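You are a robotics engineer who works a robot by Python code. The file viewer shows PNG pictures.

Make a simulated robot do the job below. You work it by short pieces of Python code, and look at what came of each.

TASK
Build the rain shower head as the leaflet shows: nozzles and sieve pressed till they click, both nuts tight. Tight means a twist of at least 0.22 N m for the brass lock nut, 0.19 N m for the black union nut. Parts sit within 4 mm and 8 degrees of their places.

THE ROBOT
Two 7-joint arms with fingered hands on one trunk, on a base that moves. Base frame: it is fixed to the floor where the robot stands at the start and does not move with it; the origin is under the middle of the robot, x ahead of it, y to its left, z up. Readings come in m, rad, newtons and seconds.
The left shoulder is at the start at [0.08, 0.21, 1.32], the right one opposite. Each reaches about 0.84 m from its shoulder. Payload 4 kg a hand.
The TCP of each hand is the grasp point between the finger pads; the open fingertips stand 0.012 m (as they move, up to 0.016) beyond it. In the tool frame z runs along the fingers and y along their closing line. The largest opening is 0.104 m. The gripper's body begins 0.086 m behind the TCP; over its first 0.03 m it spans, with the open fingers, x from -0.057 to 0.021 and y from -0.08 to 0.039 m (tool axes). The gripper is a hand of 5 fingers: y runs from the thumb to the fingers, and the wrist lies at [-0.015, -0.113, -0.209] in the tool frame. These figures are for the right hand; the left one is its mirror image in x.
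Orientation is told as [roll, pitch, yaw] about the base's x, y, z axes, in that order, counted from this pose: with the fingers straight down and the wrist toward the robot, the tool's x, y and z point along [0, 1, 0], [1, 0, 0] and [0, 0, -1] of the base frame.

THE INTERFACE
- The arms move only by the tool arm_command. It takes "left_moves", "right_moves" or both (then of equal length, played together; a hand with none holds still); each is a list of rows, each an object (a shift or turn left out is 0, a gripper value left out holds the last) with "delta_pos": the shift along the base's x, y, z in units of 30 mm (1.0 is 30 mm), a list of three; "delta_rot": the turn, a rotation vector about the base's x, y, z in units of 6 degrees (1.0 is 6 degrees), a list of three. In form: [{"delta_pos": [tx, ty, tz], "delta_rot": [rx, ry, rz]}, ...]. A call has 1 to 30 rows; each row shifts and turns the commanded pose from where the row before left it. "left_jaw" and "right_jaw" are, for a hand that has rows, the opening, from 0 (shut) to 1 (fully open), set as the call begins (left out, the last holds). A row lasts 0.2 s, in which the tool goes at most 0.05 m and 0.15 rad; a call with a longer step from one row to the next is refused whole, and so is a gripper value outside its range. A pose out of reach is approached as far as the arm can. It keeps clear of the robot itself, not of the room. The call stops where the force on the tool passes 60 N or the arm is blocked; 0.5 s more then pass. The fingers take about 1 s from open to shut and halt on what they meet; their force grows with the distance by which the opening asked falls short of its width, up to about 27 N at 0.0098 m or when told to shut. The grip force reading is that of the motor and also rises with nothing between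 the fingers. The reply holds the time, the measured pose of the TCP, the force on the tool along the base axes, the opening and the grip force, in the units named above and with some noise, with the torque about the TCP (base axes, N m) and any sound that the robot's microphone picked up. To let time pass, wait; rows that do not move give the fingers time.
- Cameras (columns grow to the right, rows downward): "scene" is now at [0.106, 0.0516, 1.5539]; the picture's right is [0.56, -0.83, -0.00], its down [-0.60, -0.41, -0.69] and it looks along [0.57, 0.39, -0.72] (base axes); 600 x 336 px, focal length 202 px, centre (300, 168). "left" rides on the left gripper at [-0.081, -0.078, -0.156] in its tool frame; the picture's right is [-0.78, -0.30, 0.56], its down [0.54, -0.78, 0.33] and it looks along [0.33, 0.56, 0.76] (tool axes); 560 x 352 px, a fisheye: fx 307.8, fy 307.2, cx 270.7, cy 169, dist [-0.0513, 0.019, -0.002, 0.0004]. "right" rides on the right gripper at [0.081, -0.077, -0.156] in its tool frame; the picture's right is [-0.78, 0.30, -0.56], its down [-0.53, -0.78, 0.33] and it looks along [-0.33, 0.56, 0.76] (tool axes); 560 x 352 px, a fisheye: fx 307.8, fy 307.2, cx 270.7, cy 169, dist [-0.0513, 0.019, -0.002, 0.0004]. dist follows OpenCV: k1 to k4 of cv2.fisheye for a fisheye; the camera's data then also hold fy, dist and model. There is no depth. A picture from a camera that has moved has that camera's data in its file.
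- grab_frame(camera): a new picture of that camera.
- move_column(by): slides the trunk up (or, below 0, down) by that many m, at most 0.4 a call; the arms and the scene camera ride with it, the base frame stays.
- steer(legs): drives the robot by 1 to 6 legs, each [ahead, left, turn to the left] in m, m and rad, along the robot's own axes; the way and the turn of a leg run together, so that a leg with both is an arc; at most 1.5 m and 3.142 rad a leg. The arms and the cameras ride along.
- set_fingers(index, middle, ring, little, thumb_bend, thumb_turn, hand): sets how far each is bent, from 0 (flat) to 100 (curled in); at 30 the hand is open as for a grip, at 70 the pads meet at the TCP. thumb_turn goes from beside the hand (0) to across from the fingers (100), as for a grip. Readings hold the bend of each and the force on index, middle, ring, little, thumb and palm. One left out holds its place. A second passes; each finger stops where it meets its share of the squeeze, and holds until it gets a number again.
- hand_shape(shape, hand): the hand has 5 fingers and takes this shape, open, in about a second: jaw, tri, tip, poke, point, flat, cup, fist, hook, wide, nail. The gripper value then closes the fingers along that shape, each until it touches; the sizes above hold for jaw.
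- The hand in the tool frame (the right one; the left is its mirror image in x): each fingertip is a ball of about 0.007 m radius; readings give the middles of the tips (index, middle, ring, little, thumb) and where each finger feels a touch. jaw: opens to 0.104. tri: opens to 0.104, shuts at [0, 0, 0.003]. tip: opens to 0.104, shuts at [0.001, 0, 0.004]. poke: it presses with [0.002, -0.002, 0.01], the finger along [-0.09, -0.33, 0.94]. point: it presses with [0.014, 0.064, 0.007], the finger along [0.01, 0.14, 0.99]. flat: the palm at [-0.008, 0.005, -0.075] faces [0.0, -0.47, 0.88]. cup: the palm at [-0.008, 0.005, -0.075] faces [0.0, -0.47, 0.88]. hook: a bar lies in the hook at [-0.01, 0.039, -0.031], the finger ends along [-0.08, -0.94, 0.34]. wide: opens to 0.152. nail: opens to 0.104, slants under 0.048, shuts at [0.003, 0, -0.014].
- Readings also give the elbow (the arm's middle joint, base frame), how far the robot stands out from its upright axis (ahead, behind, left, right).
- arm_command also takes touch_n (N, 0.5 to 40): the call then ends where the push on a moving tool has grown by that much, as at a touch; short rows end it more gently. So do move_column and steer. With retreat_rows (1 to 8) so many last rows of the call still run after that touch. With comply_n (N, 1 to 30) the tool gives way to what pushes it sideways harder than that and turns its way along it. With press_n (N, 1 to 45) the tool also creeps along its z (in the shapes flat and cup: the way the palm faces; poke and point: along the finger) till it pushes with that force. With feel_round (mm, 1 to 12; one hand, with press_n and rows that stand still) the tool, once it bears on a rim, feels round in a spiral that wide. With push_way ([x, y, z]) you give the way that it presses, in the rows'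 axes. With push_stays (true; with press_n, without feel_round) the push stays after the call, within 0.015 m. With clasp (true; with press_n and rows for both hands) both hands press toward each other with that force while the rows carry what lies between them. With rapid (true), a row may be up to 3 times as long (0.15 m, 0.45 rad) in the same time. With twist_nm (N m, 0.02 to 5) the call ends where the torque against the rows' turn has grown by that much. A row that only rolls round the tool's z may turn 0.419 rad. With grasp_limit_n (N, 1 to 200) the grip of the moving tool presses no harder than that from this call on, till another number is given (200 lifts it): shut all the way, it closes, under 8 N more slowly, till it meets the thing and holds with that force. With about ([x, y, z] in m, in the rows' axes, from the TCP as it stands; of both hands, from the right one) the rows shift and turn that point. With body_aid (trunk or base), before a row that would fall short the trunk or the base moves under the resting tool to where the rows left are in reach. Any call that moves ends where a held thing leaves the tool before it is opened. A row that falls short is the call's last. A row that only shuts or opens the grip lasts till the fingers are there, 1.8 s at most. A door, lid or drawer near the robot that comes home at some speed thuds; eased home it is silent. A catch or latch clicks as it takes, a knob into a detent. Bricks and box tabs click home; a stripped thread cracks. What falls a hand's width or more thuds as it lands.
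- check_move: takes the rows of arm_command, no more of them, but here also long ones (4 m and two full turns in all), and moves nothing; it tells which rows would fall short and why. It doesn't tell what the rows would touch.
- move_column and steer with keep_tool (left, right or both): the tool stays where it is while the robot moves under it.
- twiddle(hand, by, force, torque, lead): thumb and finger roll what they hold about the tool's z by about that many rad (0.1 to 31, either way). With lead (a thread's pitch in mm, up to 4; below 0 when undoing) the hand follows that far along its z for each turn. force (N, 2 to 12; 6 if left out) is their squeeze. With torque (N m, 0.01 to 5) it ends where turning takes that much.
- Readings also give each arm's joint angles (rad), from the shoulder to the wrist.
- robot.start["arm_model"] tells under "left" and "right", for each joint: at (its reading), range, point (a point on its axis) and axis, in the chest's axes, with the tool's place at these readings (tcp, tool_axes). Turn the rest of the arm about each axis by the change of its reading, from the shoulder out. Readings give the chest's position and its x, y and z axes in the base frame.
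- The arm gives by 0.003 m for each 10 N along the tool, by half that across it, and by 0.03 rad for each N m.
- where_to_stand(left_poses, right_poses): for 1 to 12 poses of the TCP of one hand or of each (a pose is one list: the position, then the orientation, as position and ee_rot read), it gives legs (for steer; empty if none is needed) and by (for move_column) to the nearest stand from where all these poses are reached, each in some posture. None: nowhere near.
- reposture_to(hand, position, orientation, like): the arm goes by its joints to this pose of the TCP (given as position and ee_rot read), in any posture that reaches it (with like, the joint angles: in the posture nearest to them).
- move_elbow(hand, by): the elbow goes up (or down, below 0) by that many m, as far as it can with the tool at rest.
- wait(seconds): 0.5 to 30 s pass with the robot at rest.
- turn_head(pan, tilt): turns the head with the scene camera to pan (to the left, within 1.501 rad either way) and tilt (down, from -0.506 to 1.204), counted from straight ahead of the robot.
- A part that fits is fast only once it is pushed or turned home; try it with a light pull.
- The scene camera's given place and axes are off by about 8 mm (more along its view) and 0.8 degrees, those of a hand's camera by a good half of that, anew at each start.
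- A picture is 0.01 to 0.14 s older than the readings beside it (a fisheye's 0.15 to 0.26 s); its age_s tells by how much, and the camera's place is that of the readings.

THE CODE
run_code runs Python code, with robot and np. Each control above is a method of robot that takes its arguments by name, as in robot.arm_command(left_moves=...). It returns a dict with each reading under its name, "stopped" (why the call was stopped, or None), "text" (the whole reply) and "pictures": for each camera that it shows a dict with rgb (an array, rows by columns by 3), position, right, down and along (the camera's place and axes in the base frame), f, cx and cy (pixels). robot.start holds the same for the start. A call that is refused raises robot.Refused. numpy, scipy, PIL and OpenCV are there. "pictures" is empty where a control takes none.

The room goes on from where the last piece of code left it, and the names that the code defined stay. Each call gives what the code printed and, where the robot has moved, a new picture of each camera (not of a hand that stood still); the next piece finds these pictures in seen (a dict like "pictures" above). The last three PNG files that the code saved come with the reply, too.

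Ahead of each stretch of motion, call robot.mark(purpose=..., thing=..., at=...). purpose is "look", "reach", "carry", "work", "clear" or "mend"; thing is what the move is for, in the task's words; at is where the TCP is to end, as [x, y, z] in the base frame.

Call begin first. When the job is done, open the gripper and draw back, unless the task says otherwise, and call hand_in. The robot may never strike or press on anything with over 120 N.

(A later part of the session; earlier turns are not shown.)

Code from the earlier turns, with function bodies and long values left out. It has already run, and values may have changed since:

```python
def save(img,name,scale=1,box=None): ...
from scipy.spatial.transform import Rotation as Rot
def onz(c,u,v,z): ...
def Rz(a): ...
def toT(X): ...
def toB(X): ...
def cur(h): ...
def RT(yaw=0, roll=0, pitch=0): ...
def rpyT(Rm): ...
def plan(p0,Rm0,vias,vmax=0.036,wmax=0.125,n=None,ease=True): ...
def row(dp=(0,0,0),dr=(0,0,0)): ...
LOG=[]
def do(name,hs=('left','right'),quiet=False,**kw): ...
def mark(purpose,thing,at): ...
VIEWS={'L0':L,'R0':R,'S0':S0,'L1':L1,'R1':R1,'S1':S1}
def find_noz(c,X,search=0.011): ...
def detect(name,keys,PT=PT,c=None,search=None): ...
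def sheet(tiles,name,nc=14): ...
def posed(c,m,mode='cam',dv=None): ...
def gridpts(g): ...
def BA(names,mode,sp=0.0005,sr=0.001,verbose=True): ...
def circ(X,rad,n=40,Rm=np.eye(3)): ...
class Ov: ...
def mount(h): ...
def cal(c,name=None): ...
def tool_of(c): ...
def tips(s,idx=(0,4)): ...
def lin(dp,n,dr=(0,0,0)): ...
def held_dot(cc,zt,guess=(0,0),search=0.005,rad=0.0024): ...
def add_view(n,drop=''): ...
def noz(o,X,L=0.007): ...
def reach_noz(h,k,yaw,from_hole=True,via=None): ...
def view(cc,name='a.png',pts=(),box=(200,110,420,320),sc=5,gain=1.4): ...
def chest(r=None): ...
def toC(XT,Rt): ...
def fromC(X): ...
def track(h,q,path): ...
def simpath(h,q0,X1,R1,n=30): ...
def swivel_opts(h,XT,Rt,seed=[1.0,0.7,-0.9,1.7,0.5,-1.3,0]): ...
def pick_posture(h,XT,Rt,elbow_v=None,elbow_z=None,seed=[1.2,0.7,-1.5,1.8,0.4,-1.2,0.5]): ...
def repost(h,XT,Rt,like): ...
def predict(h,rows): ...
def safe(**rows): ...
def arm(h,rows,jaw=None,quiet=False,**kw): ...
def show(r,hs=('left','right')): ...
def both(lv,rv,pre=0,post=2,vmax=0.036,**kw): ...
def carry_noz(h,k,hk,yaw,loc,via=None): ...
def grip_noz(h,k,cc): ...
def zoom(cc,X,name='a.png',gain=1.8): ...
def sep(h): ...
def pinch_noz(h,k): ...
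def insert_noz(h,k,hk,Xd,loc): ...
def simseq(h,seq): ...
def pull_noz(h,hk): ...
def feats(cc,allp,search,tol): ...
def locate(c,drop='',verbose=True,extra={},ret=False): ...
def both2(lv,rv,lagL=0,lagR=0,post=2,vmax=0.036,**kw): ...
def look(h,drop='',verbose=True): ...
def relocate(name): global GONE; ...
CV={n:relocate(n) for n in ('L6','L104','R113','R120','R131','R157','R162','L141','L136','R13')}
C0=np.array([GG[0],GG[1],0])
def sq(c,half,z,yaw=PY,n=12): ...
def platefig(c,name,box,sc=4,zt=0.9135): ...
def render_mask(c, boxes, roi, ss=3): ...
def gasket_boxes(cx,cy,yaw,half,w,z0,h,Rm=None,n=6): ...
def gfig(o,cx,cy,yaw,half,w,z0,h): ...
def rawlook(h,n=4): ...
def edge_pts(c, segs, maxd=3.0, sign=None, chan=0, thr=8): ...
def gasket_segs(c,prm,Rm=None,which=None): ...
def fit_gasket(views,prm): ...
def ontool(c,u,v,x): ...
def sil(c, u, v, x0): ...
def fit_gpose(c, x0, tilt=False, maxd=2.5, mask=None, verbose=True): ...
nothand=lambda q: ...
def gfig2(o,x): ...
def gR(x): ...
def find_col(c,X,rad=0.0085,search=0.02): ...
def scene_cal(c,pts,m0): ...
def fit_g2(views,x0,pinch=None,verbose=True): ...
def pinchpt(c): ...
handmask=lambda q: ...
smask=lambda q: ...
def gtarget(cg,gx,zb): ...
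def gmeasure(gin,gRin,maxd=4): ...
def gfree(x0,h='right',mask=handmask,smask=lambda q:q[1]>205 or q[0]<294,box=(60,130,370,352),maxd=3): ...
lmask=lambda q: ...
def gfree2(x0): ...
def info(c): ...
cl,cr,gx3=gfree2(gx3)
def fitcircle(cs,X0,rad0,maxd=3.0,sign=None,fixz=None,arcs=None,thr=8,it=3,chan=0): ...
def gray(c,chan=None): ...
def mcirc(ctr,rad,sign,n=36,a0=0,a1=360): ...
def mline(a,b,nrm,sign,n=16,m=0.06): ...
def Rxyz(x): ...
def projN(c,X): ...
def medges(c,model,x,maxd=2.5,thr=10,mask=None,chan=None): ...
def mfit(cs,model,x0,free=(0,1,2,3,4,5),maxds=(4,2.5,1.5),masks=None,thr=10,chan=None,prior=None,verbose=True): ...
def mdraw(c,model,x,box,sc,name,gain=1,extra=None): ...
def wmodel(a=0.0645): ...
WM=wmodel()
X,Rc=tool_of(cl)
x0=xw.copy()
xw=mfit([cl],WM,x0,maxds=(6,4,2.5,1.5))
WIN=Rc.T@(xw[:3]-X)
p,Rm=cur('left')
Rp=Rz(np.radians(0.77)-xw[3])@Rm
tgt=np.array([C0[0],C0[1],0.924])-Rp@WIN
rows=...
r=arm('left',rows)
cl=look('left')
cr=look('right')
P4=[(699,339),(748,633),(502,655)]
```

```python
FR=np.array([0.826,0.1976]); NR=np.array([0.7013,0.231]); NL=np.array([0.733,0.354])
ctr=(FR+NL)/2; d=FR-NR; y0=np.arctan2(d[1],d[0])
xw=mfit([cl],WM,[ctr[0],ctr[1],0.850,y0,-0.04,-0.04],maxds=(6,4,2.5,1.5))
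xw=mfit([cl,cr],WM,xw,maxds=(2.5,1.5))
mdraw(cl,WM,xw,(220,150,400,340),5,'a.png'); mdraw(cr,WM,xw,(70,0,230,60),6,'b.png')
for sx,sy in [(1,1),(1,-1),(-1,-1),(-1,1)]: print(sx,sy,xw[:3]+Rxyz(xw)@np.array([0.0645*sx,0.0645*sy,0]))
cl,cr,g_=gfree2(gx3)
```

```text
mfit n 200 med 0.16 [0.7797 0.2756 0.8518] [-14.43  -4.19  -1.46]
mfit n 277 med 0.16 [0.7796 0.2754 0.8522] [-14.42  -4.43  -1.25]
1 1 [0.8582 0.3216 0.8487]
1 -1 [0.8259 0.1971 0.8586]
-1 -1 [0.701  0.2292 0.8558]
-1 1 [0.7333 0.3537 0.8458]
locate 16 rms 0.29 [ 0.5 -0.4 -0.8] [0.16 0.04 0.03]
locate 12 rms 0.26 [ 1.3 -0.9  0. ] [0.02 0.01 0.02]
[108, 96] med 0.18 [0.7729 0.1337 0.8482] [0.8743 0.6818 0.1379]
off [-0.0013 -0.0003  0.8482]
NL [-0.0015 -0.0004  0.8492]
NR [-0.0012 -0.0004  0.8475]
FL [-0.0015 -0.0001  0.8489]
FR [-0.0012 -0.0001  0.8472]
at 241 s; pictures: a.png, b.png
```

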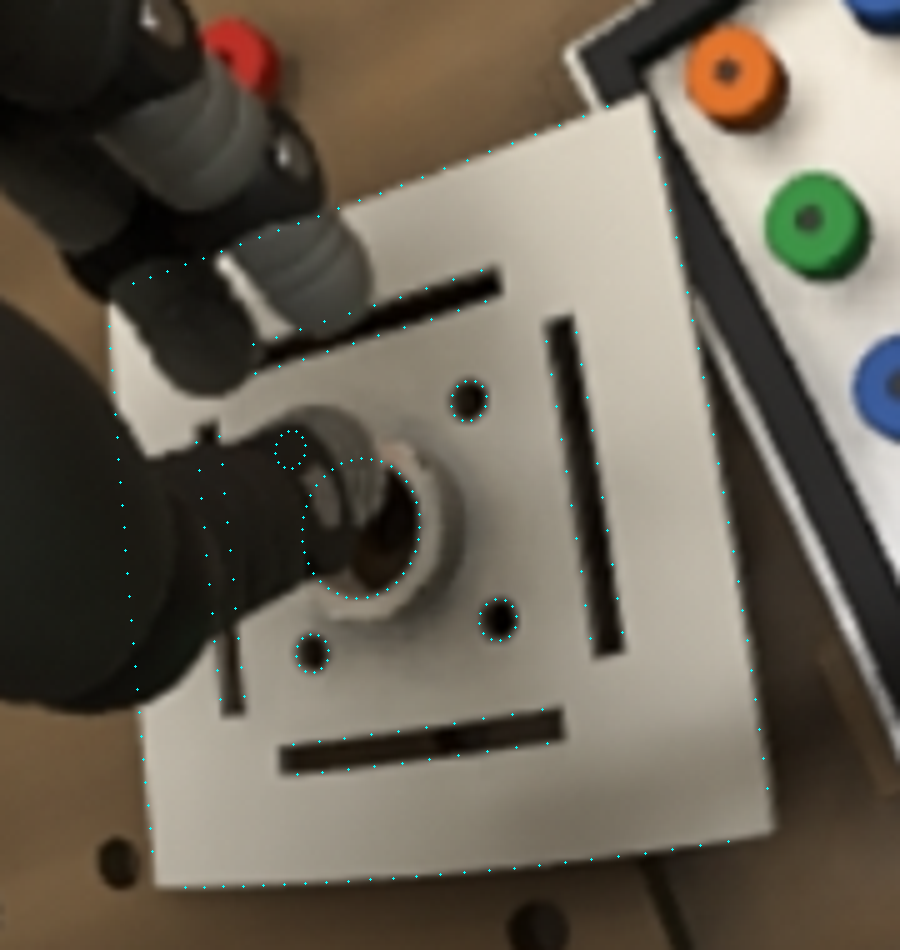

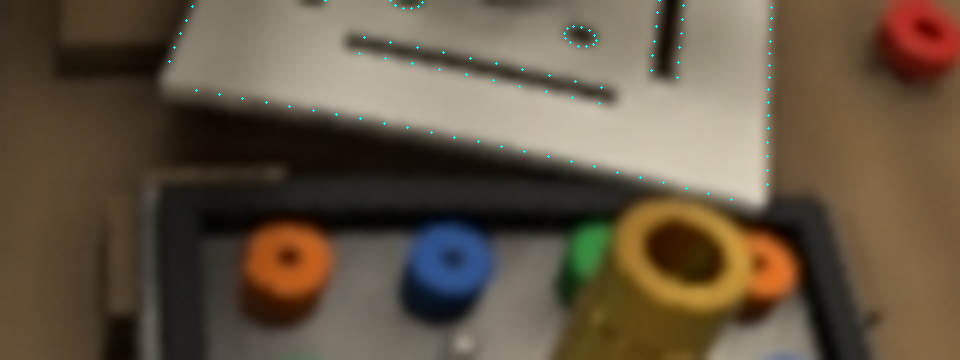

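```python
Rx=lambda a: Rot.from_euler('x',a,degrees=True).as_matrix()
Ry=lambda a: Rot.from_euler('y',a,degrees=True).as_matrix()
Rg=Rxyz(xw)@Rx(-15)@RT(0)
print(np.round(Rg,3),rpyT(Rg))
nrm=Rxyz(xw)[:,2]
PIN=np.array([-0.0025,-0.001,-0.0135])   # middle between the tip centres, left hand
hov=xw[:3]+nrm*0.030-Rg@PIN
print(hov)
simseq('left',[(hov,Rg),(xw[:3]+nrm*0.007-Rg@PIN,Rg),(np.array([0.774,0.134,0.92]),Rx(-15)@RT(0.8)),(np.array([0.774,0.134,0.853]),Rx(-15)@RT(0.8))])
mark('mend','white spreader plate',xw[:3]+nrm*0.007-Rg@PIN)
r=do('hand_shape',hs=['left'],shape='nail',hand='left')
p,Rm=cur('left')
r=arm('left',plan(p,Rm,[(hov,Rg)],vmax=0.02)+[row()]*3,jaw=0.43,grasp_limit_n=6)
print(r['left_fingertips'],r['left_bend'])
cl=look('left'); save(cl['rgb'],'a.png',2)
```

```text
[[ 0.242  0.968 -0.063]
 [ 0.912 -0.249 -0.327]
 [-0.333  0.022 -0.943]] [-19.4258  -1.25   -14.4207]
[0.7803 0.2754 0.8686]
[0.78  0.275 0.869] -14 margin 0.47 [ 1.13  0.67 -1.53  1.65  0.84 -0.93  0.27] [0.43 0.53 1.02]
[0.78  0.274 0.846] -14 margin 0.73 [ 1.14  0.64 -1.56  1.6   0.83 -0.88  0.24] [0.42 0.52 1.01]
[0.774 0.134 0.92 ] 1 margin 0.67 [ 0.44  0.67 -1.29  1.73  0.25 -1.34  1.1 ] [0.52 0.45 1.01]
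[0.774 0.134 0.853] 1 margin 0.68 [ 0.5   0.56 -1.38  1.61  0.14 -1.14  1.1 ] [0.49 0.44 1.  ]
t=241.8  
  L [0.7717 0.2396 0.9462] [0.2 0.  0.7] F [ 0.7 -0.3 -0.1] T [-0.01 -0.03  0.  ] w 0.0959 g 0.1 elb [0.52 0.5  1.04] q [ 0.65  0.8  -1.38  1.89  0.3  -1.56  0.94]
t=243.8  
  L [0.7807 0.2773 0.8694] [-19.2  -1.3 -14.4] F [-0.3  0.1  0.3] T [0.02 0.   0.01] w 0.0445 g 0.1 elb [0.43 0.53 1.02] q [ 1.15  0.66 -1.54  1.68  0.82 -0.95  0.28]
[[-0.0019, 0.0293, -0.0138], [0.0097, -0.0039, -0.0471], [0.0246, -0.0069, -0.0551], [0.0365, -0.0082, -0.0618], [-0.0005, -0.0299, -0.0147]] [62.0, 93.0, 95.0, 96.0, 40.0, 100.0]
locate 12 rms 0.47 [ 0.9 -0.2  0.9] [ 0.47  0.69 -0.36]
at 244 s; pictures: scene, left, a.png
```

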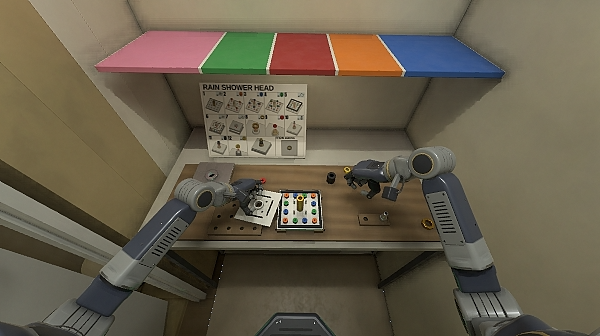

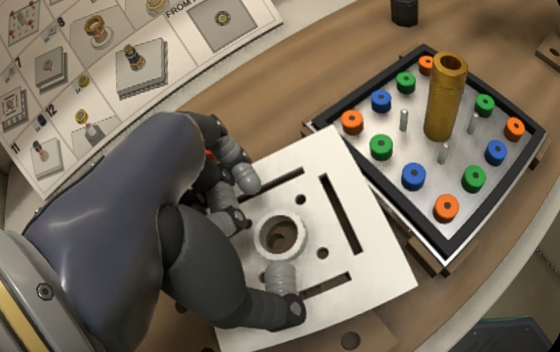

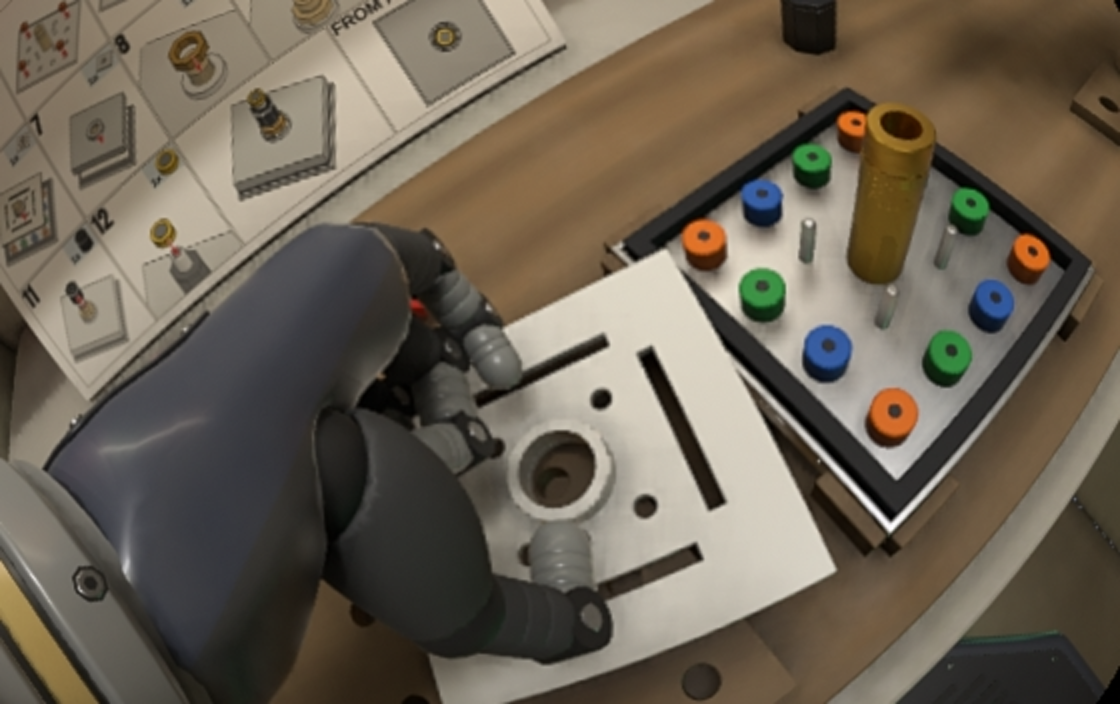

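```python
cl=rawlook('left'); X,Rc=tool_of(cl)
x1=mfit([cl],WM,xw,maxds=(6,4,2.5,1.5))
print('plate in tool',Rc.T@(x1[:3]-X), 'normal',Rc.T@Rxyz(x1)[:,2])
for nm,(u,v),xx in [('mid DIP',(239.5,219.5),0.003),('idx DIP',(242,158),-0.009),('thumb IP',(295.5,309),-0.009)]:
    print(nm,ontool(cl,u,v,xx))
save(cl['rgb'],'a.png',7,(170,120,330,260))
```

```text
mfit n 182 med 0.14 [0.7795 0.276  0.8525] [-14.39  -4.34  -1.45]
plate in tool [ 0.0041 -0.0012  0.0164] normal [-0.2563 -0.0023 -0.9666]
mid DIP [ 0.003   0.0016 -0.0273]
idx DIP [-0.009   0.0373 -0.0252]
thumb IP [-0.009  -0.0537 -0.0229]
at 244 s; pictures: a.png
```

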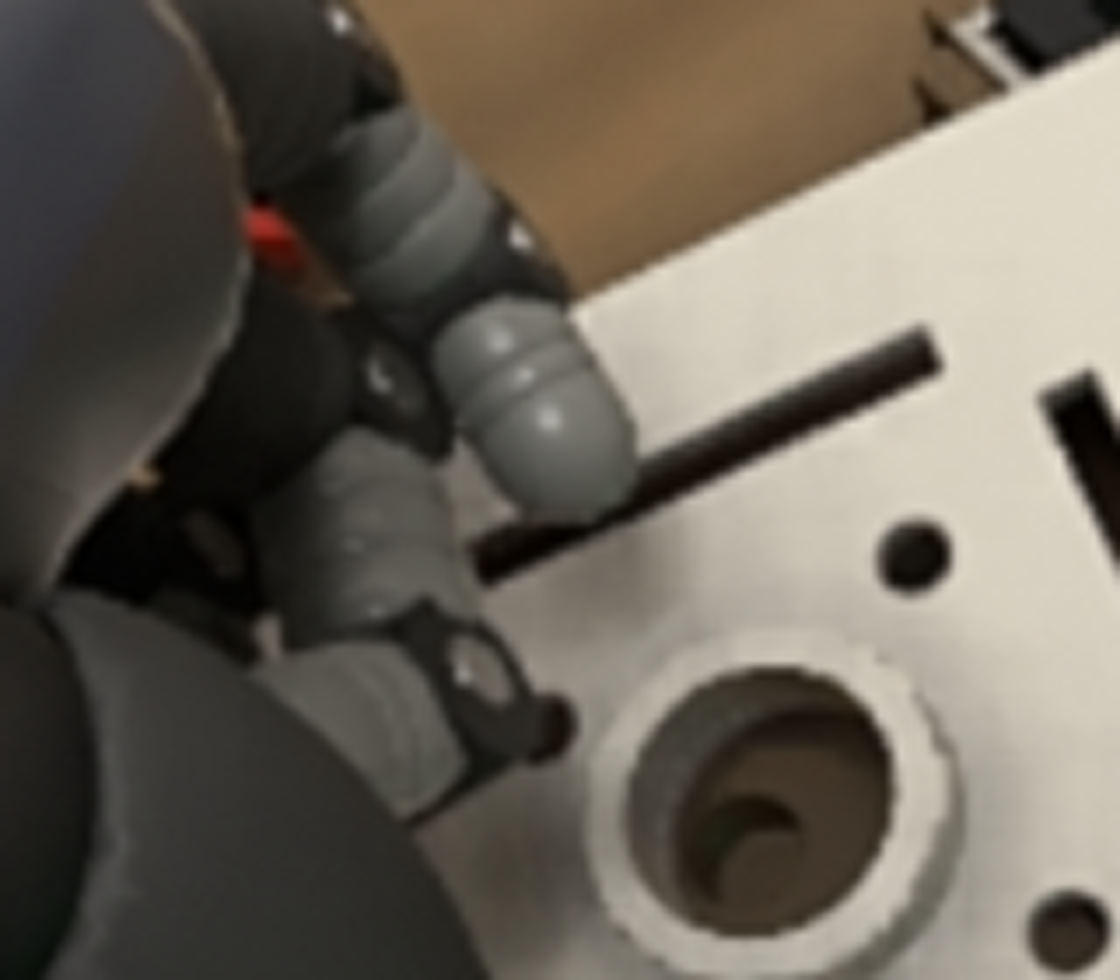

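```python
for k in ['R172','R173','R174','R175','R176','R177']:
    c=VIEWS[k]; rr=c.get('r',{})
    print(k,rr.get('right_shape'),rr.get('right_grip_width'),rr.get('right_fingertips',[0,0])[1],rr.get('right_bend'))
save(VIEWS['R174']['rgb'],'a.png',7,(230,120,390,260))
save(VIEWS['R171']['rgb'],'b.png',7,(230,120,390,260))
```

```text
R172 nail 0.0027 [-0.0089, -0.0024, -0.0591] [76.0, 100.0, 100.0, 100.0, 50.0, 100.0]
R173 nail 0.0024 [-0.0089, -0.0024, -0.0591] [76.0, 100.0, 100.0, 100.0, 50.0, 100.0]
R174 nail 0.0024 [-0.0089, -0.0024, -0.0591] [76.0, 100.0, 100.0, 100.0, 50.0, 100.0]
R175 nail 0.0024 [-0.0089, -0.0024, -0.0591] [76.0, 100.0, 100.0, 100.0, 50.0, 100.0]
R176 nail 0.017 [-0.0088, -0.0042, -0.0477] [73.0, 93.0, 97.0, 97.0, 50.0, 100.0]
R177 nail 0.018 [-0.0088, -0.0042, -0.0477] [73.0, 93.0, 95.0, 96.0, 50.0, 100.0]
at 244 s; pictures: a.png, b.png
```

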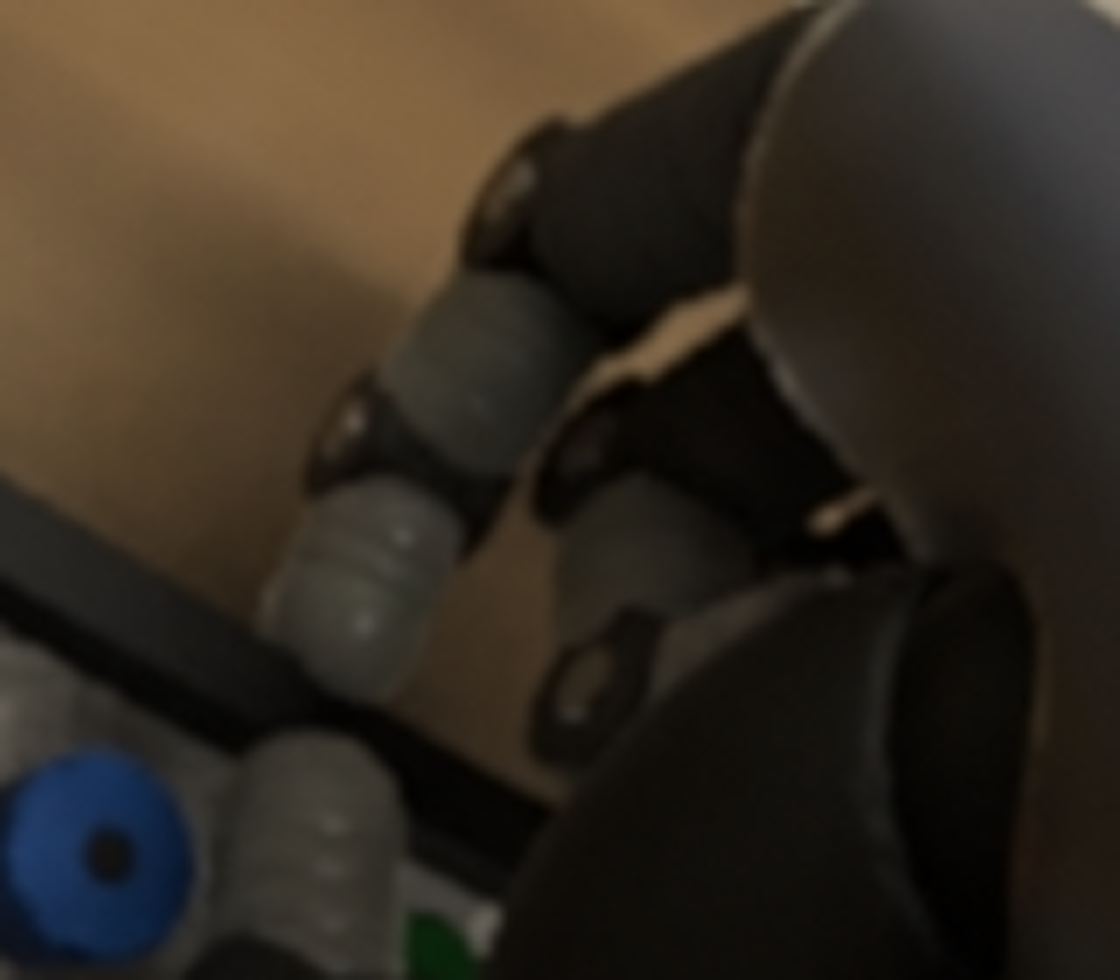

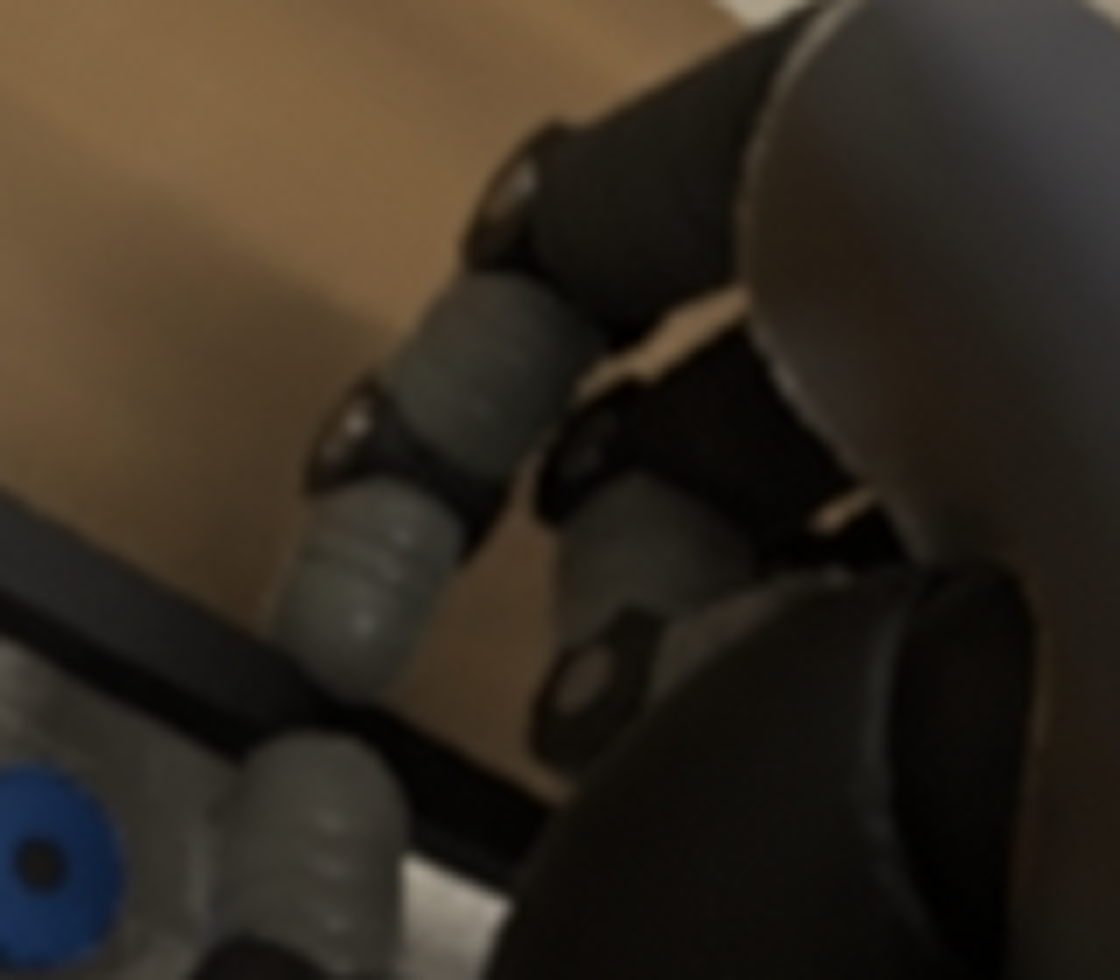

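```python
c=cal(VIEWS['R174'])
for xx in (-0.002,-0.003,-0.004):
    print(xx,'DIP',ontool(c,313.8,216.6,xx),'PIP',ontool(c,313.1,183.8,xx))
c=cal(VIEWS['R191'])
save(c['rgb'],'a.png',7,(230,120,390,260))
# left camera's view of the right hand at the gasket for true depth
for k in VIEWS:
    if int(k[1:])>191: print(k,info(VIEWS[k]),end='; ')
```

```text
-0.002 DIP [-0.002  -0.003  -0.0408] PIP [-0.002   0.0219 -0.0316]
-0.003 DIP [-0.003  -0.0021 -0.0394] PIP [-0.003   0.0231 -0.0301]
-0.004 DIP [-0.004  -0.0012 -0.038 ] PIP [-0.004   0.0243 -0.0286]
R192 [0.767 0.089 1.023]; L193 [0.633 0.176 1.059]; R194 [0.777 0.068 1.001]; L195 [0.633 0.176 1.059]; L196 [0.633 0.176 1.059]; R197 [0.766 0.067 1.   ]; L198 [0.633 0.176 1.059]; R199 [ 0.664 -0.044  1.105]; L200 [0.656 0.489 1.035]; L201 [0.679 0.457 1.009]; L202 [0.679 0.455 1.003]; L203 [0.679 0.454 1.026]; L204 [0.695 0.157 1.101]; R205 [ 0.664 -0.044  1.106]; L206 [0.696 0.156 1.102]; R207 [ 0.664 -0.044  1.106]; L208 [0.696 0.156 1.102]; R209 [ 0.664 -0.044  1.106]; L210 [0.695 0.272 1.041]; L211 [0.695 0.272 1.041];
at 244 s; pictures: a.png
```

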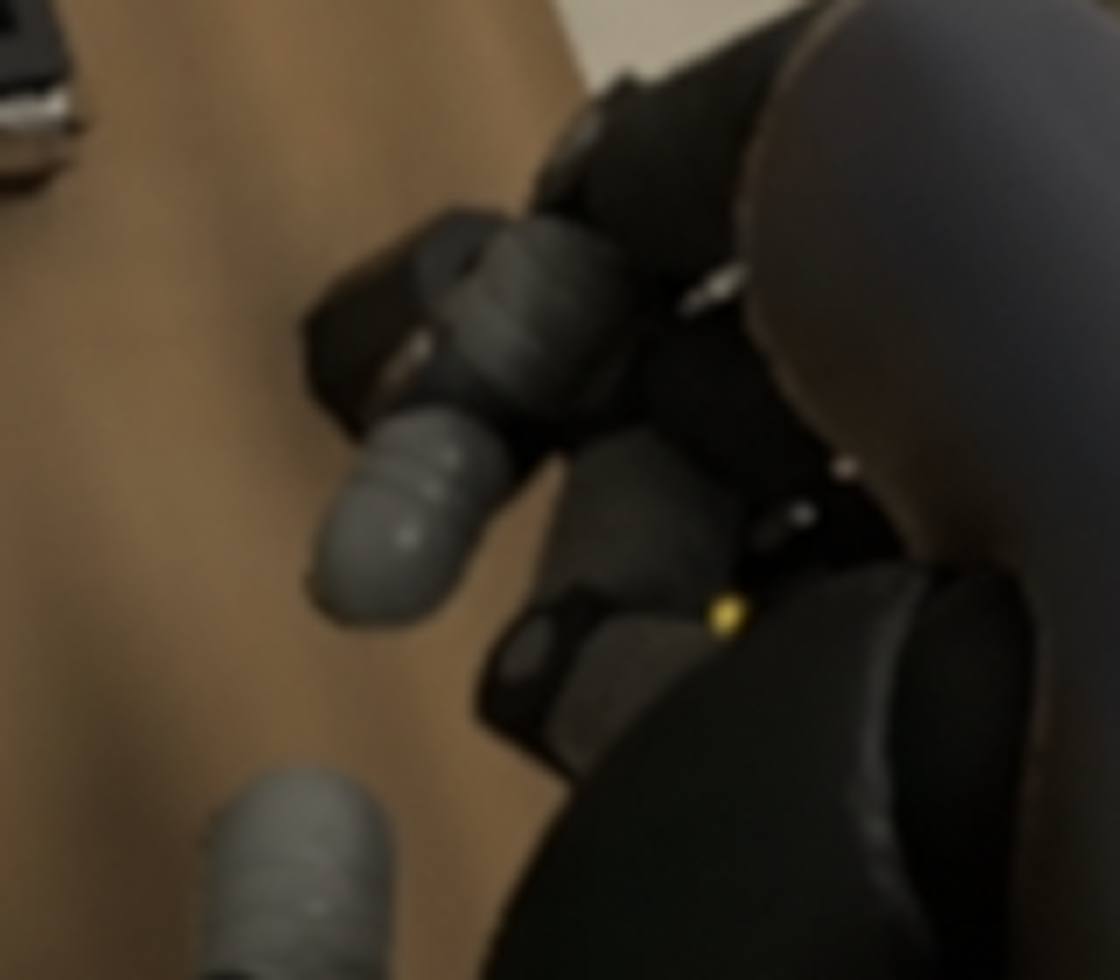

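```python
Rw=Rxyz(x1); nrm=Rw[:,2]
Rg=Rw@Rx(-20)@RT(0); PIN=np.array([-0.0012,-0.0003,-0.0142])
tg=x1[:3]+nrm*0.012+Rw[:,1]*0.002-Rg@PIN
p,Rm=cur('left')
r=arm('left',plan(p,Rm,[(tg,Rg)],vmax=0.008)+[row()]*3)
cl=rawlook('left'); X,Rc=tool_of(cl)
x1=mfit([cl],WM,x1,maxds=(6,4,2.5,1.5))
print('pinch in plate',Rxyz(x1).T@(X+Rc@PIN-x1[:3]), r['left_finger forces'])
save(cl['rgb'],'a.png',5,(170,120,370,340))
```

```text
t=245.3  
  L [0.7782 0.2715 0.8501] [-24.4  -1.  -14.3] F [-0.8  0.9 -0.2] T [0.   0.   0.01] w 0.0445 g 0.1 elb [0.42 0.52 1.01] q [ 1.18  0.62 -1.55  1.59  0.94 -0.88  0.17]
mfit n 168 med 0.16 [0.7787 0.2742 0.8531] [-14.37  -4.16  -1.27]
pinch in plate [-0.0002  0.0012  0.0105] [0.0, 0.1, 0.1, 0.0, 0.1, 0.0]
at 245 s; pictures: scene, left, a.png
```

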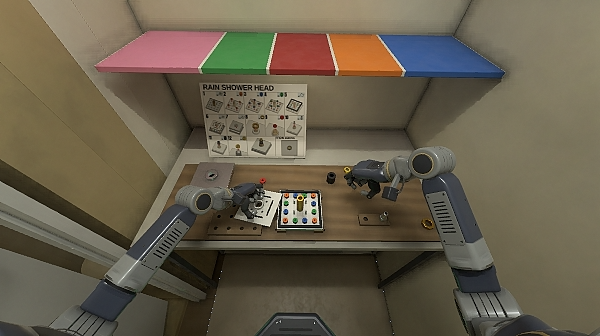

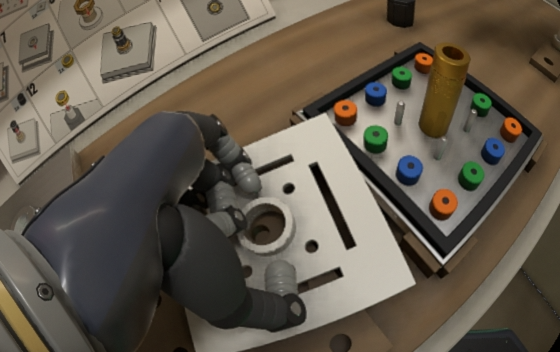

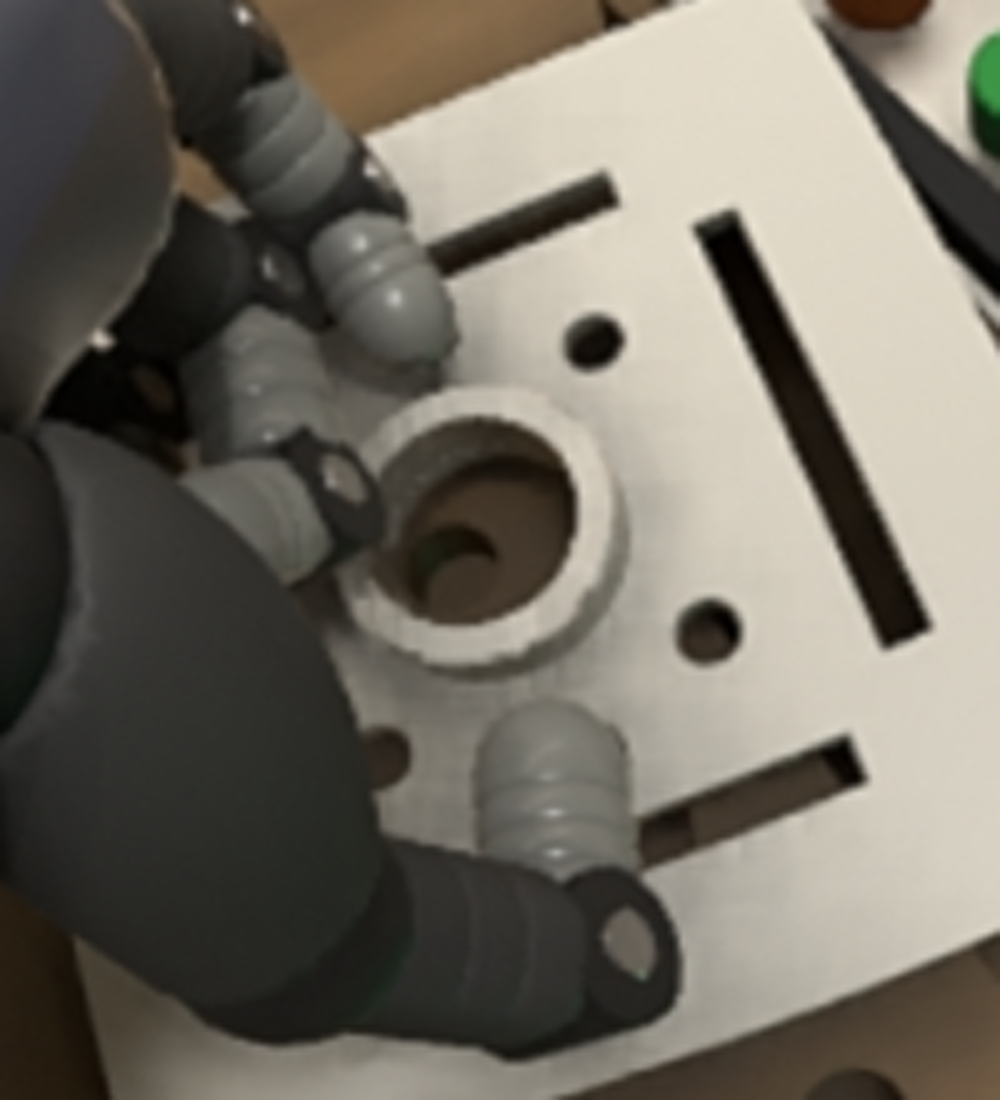

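```python
nrm=Rxyz(x1)[:,2]
pw=[float(a) for a in toB(-nrm)]
r=arm('left',[row(Rxyz(x1)[:,1]*0.0007),row(),row()],press_n=2.5,push_way=pw)
print(r['left_finger forces'],r.get('left_touch'))
cl=rawlook('left'); X,Rc=tool_of(cl)
x2=mfit([cl],WM,x1,maxds=(6,4,2.5,1.5))
print('pinch in plate',Rxyz(x2).T@(X+Rc@PIN-x2[:3]))
```

```text
t=246.1  
  L [0.7771 0.2732 0.8493] [-24.4  -1.1 -14.4] F [-0.5  1.   3.8] T [ 0.07  0.09 -0.01] w 0.0441 g 0.0 elb [0.42 0.52 1.01] q [ 1.18  0.62 -1.55  1.59  0.95 -0.88  0.16]
[0.4, 0.0, 0.0, 0.0, 3.6, 0.0] [[0.0047, 0.0252, -0.0064], None, None, None, [0.0018, -0.0253, -0.0069]]
mfit n 174 med 0.17 [0.7776 0.2746 0.8535] [-14.42  -4.2   -1.46]
pinch in plate [-0.0004  0.0025  0.0094]
at 246 s; pictures: scene
```

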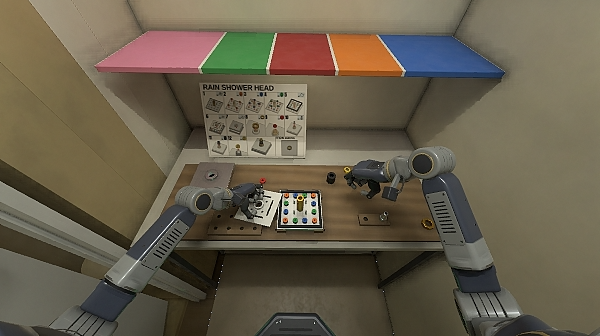

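```python
r=arm('left',[row()]*7,jaw=0.0,press_n=2.5,push_way=pw,grasp_limit_n=7)
print(r['left_finger forces'],r.get('left_touch'),r['left_fingertips'],r['left_bend'])
cl=rawlook('left'); X,Rc=tool_of(cl)
x2=mfit([cl],WM,x2,maxds=(6,4,2.5,1.5))
def inplate(r,x,X,Rc,h='left'):
    f=lambda q: np.round(Rxyz(x).T@(X+Rc@np.array(q)-x[:3])*1000,1)
    print(' tips',[f(r[h+'_fingertips'][i]) for i in (0,1,4)],' touch',[None if t is None else f(t) for t in r.get(h+'_touch',[])])
inplate(r,x2,X,Rc)
save(cl['rgb'],'a.png',5,(170,120,370,340))
```

```text
t=248.0  
  L [0.7791 0.2745 0.8471] [-24.4  -1.1 -14.4] F [-0.8  0.8  1.4] T [-0.01  0.02 -0.01] w 0.0305 g 2.4 elb [0.41 0.52 1.01] q [ 1.18  0.62 -1.55  1.59  0.95 -0.88  0.16]
[3.8, 0.1, 0.0, 0.1, 2.6, 0.0] [[-0.0012, 0.0177, -0.0126], None, None, None, [-0.0022, -0.0191, -0.0127]] [[-0.0014, 0.0225, -0.0134], [0.0079, -0.0039, -0.0542], [0.0252, -0.0058, -0.0616], [0.0363, -0.0075, -0.067], [-0.0024, -0.0232, -0.0157]] [70.0, 97.0, 99.0, 100.0, 50.0, 100.0]
mfit n 169 med 0.17 [0.7791 0.2753 0.8524] [-13.87  -4.35  -1.25]
 tips [array([22.7,  2.6,  7.7]), array([-3.4, 25.6, 42.9]), array([-23. ,   2.9,  10.3])]  touch [array([17.9,  2.6,  6.9]), None, None, None, array([-18.9,   2. ,   7.4])]
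at 248 s; pictures: scene, left, a.png
```

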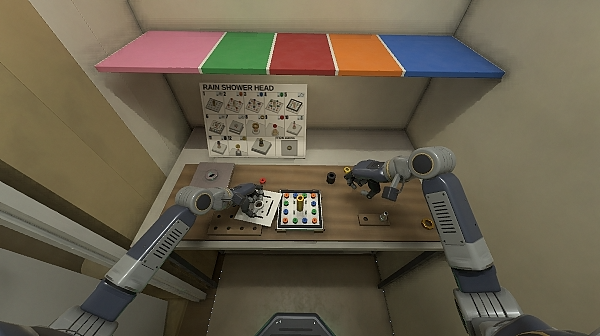

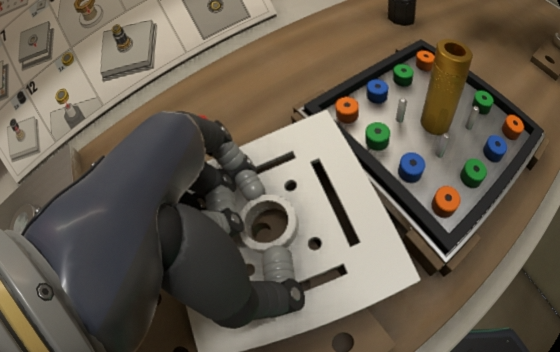

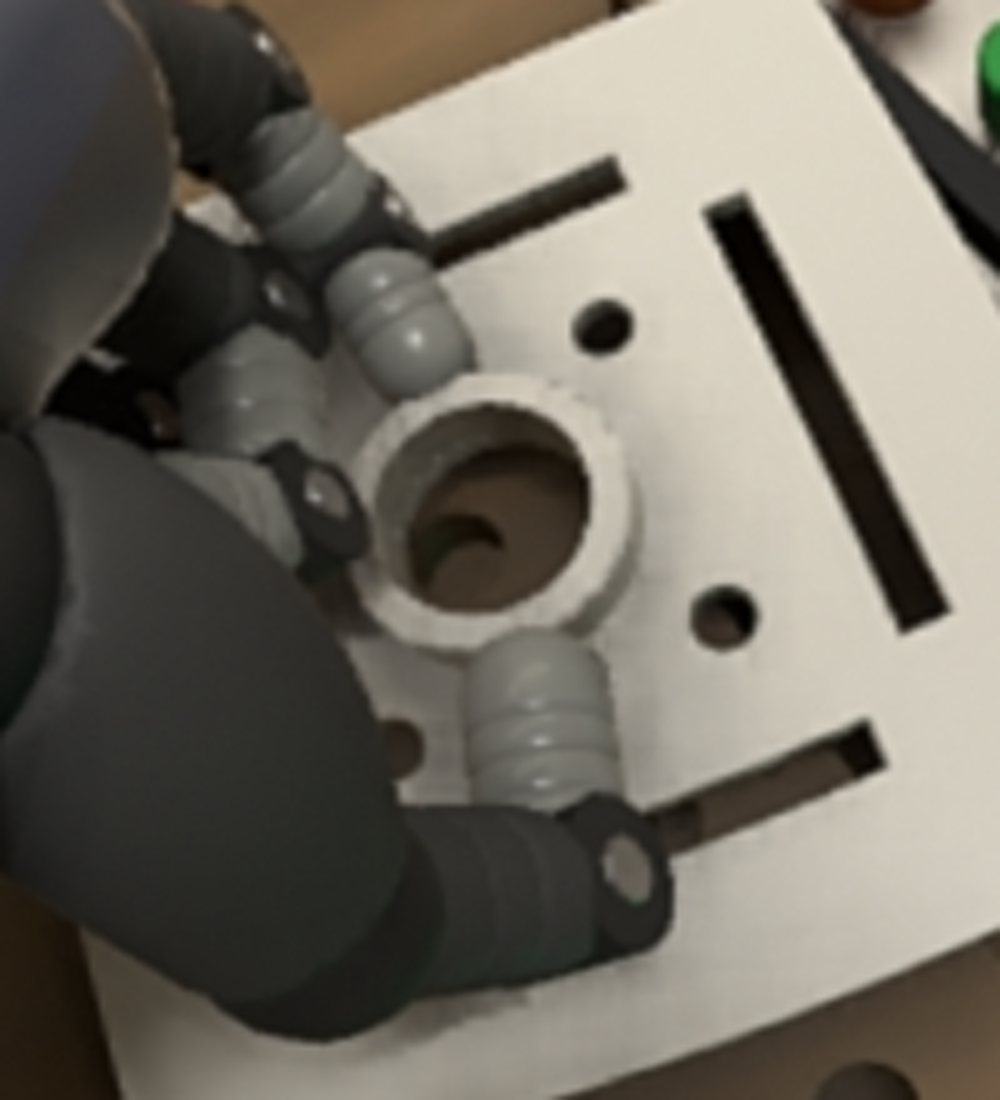

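```python
Rw=Rxyz(x2); w=Rw[:,1]*np.radians(-1.5)
piv=Rc@np.array([-0.0014,0.0225,-0.0134])
dp=-np.cross(w,piv)
print(row((0,0,0),(0,0,0.1)))
r=arm('left',[row(dp,w)]+[row()]*5,jaw=0.0,press_n=4,push_way=pw)
print(r['left_finger forces'],r['left_bend'])
cl=rawlook('left'); X,Rc=tool_of(cl)
x2=mfit([cl],WM,x2,maxds=(6,4,2.5,1.5)); inplate(r,x2,X,Rc)
save(cl['rgb'],'a.png',5,(170,120,370,340))
```

```text
{'delta_pos': [0.0, 0.0, 0.0], 'delta_rot': [0.0, 0.0, 0.9549296585513719]}
t=249.4  
  L [0.7793 0.2743 0.8471] [-24.5  -2.5 -14.4] F [0.4 0.8 4. ] T [ 0.03  0.06 -0.01] w 0.0305 g 6.3 elb [0.41 0.52 1.01] q [ 1.21  0.61 -1.57  1.59  0.95 -0.86  0.13]
[5.9, 0.0, 0.0, 0.1, 8.4, 0.0] [70.0, 100.0, 100.0, 100.0, 50.0, 100.0]
mfit n 174 med 0.18 [0.7789 0.2753 0.853 ] [-13.92  -3.01  -3.02]
 tips [array([22.3,  2.8,  7.8]), array([-1.2, 29.2, 44.8]), array([-21.5,   2.2,  10.7])]  touch [array([18.3,  1.6,  7. ]), None, None, None, array([-20.6,   2.5,   5.6])]
at 249 s; pictures: scene, a.png
```

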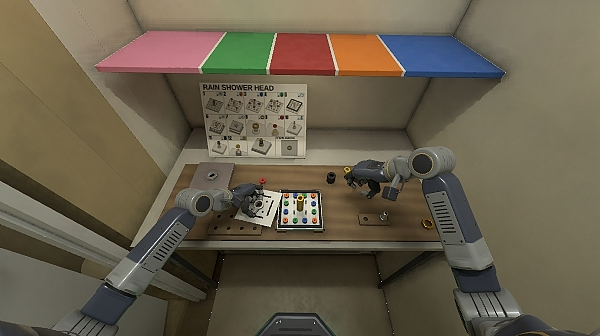

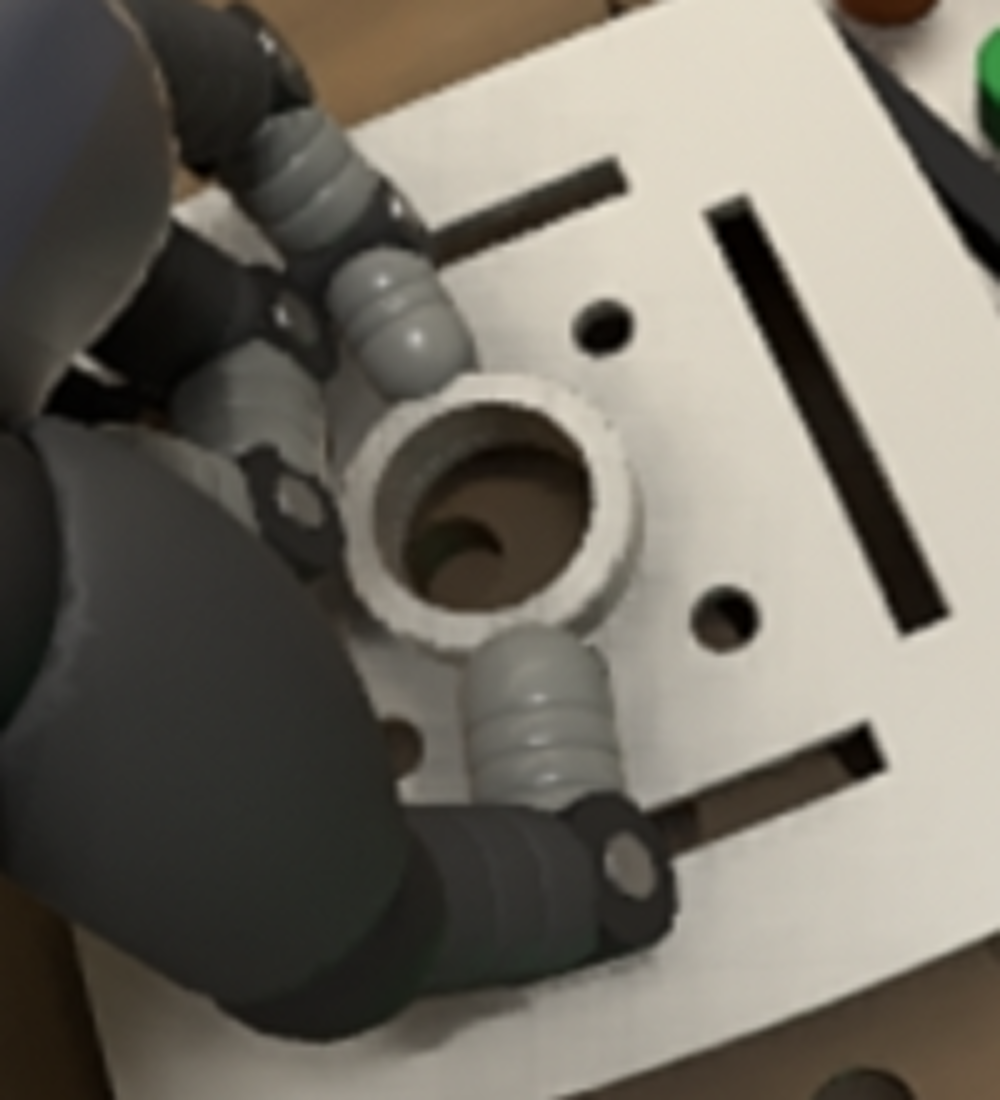

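```python
def inhand(h,model,x0rel,verbose=False,**kw):
    c=rawlook(h); X,Rc=tool_of(c)
    Rw=Rc@x0rel[1]; e=Rot.from_matrix(Rw).as_euler('xyz')
    x=mfit([c],model,[*(X+Rc@x0rel[0]),e[2],e[0],e[1]],verbose=True,**kw)
    rel=(Rc.T@(x[:3]-X),Rc.T@Rxyz(x))
    d=Rxyz(x).T@Rc@(rel[0]-x0rel[0]); dr=Rot.from_matrix(x0rel[1].T@rel[1]).as_rotvec()
    print('  shift mm',np.round(d*1000,2),'turn',np.round(np.degrees(dr),2))
    return c,x,rel
rel0=(Rc.T@(x2[:3]-X),Rc.T@Rxyz(x2))
mark('carry','white spreader plate',np.array([C0[0],C0[1],0.853]))
r=arm('left',[row((0,0,0.004)),row((0,0,0.005)),row((0,0,0.005))]+[row()]*2)
cl,x2,rel1=inhand('left',WM,rel0,maxds=(6,4,2.5,1.5)); X,Rc=tool_of(cl); print(r['left_finger forces']); inplate(r,x2,X,Rc)
r=do('wait',hs=['left'],seconds=1.0)
cl,x2,rel2=inhand('left',WM,rel1); X,Rc=tool_of(cl); print(r['left_finger forces']); inplate(r,x2,X,Rc)
save(cl['rgb'],'a.png',5,(170,120,370,340))
```

```text
t=250.9  
  L [0.7783 0.2728 0.8599] [-24.5  -2.5 -14.4] F [ 0.9 -0.1  0.2] T [-0.01  0.   -0.02] w 0.0297 g 7.1 elb [0.41 0.52 1.  ] q [ 1.2   0.62 -1.55  1.62  0.94 -0.88  0.16]
mfit n 173 med 0.16 [0.7778 0.2734 0.8646] [-14.69  -2.77  -3.12]
  shift mm [-0.07 -0.36 -1.21] turn [ 0.21 -0.06 -0.77]
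[5.1, 0.0, 0.0, 0.0, 5.0, 0.1]
 tips [array([22.4,  3.5,  9. ]), array([-4. , 28.3, 45.2]), array([-21.2,   3.3,   9.4])]  touch [array([18. ,  1.8,  8. ]), None, None, None, array([-15. ,   2. ,   8.9])]
t=251.9  
  L [0.7783 0.2728 0.8598] [-24.5  -2.5 -14.4] F [ 0.4  0.2 -1.8] T [ 0.02  0.01 -0.03] w 0.0296 g 7.3 elb [0.41 0.52 1.  ] q [ 1.2   0.62 -1.55  1.62  0.94 -0.88  0.16]
mfit n 172 med 0.17 [0.778  0.2733 0.8649] [-14.24  -2.61  -2.94]
  shift mm [ 0.2  -0.02  0.38] turn [0.19 0.16 0.45]
[5.9, 0.0, 0.0, 0.1, 6.0, 0.0]
 tips [array([22.2,  3.4,  8.6]), array([-2.2, 30.4, 46.5]), array([-21.4,   3.6,   8.9])]  touch [array([18. ,  2.3,  8.4]), None, None, None, array([-15.7,   1.7,   7.5])]
at 252 s; pictures: scene, left, a.png
```

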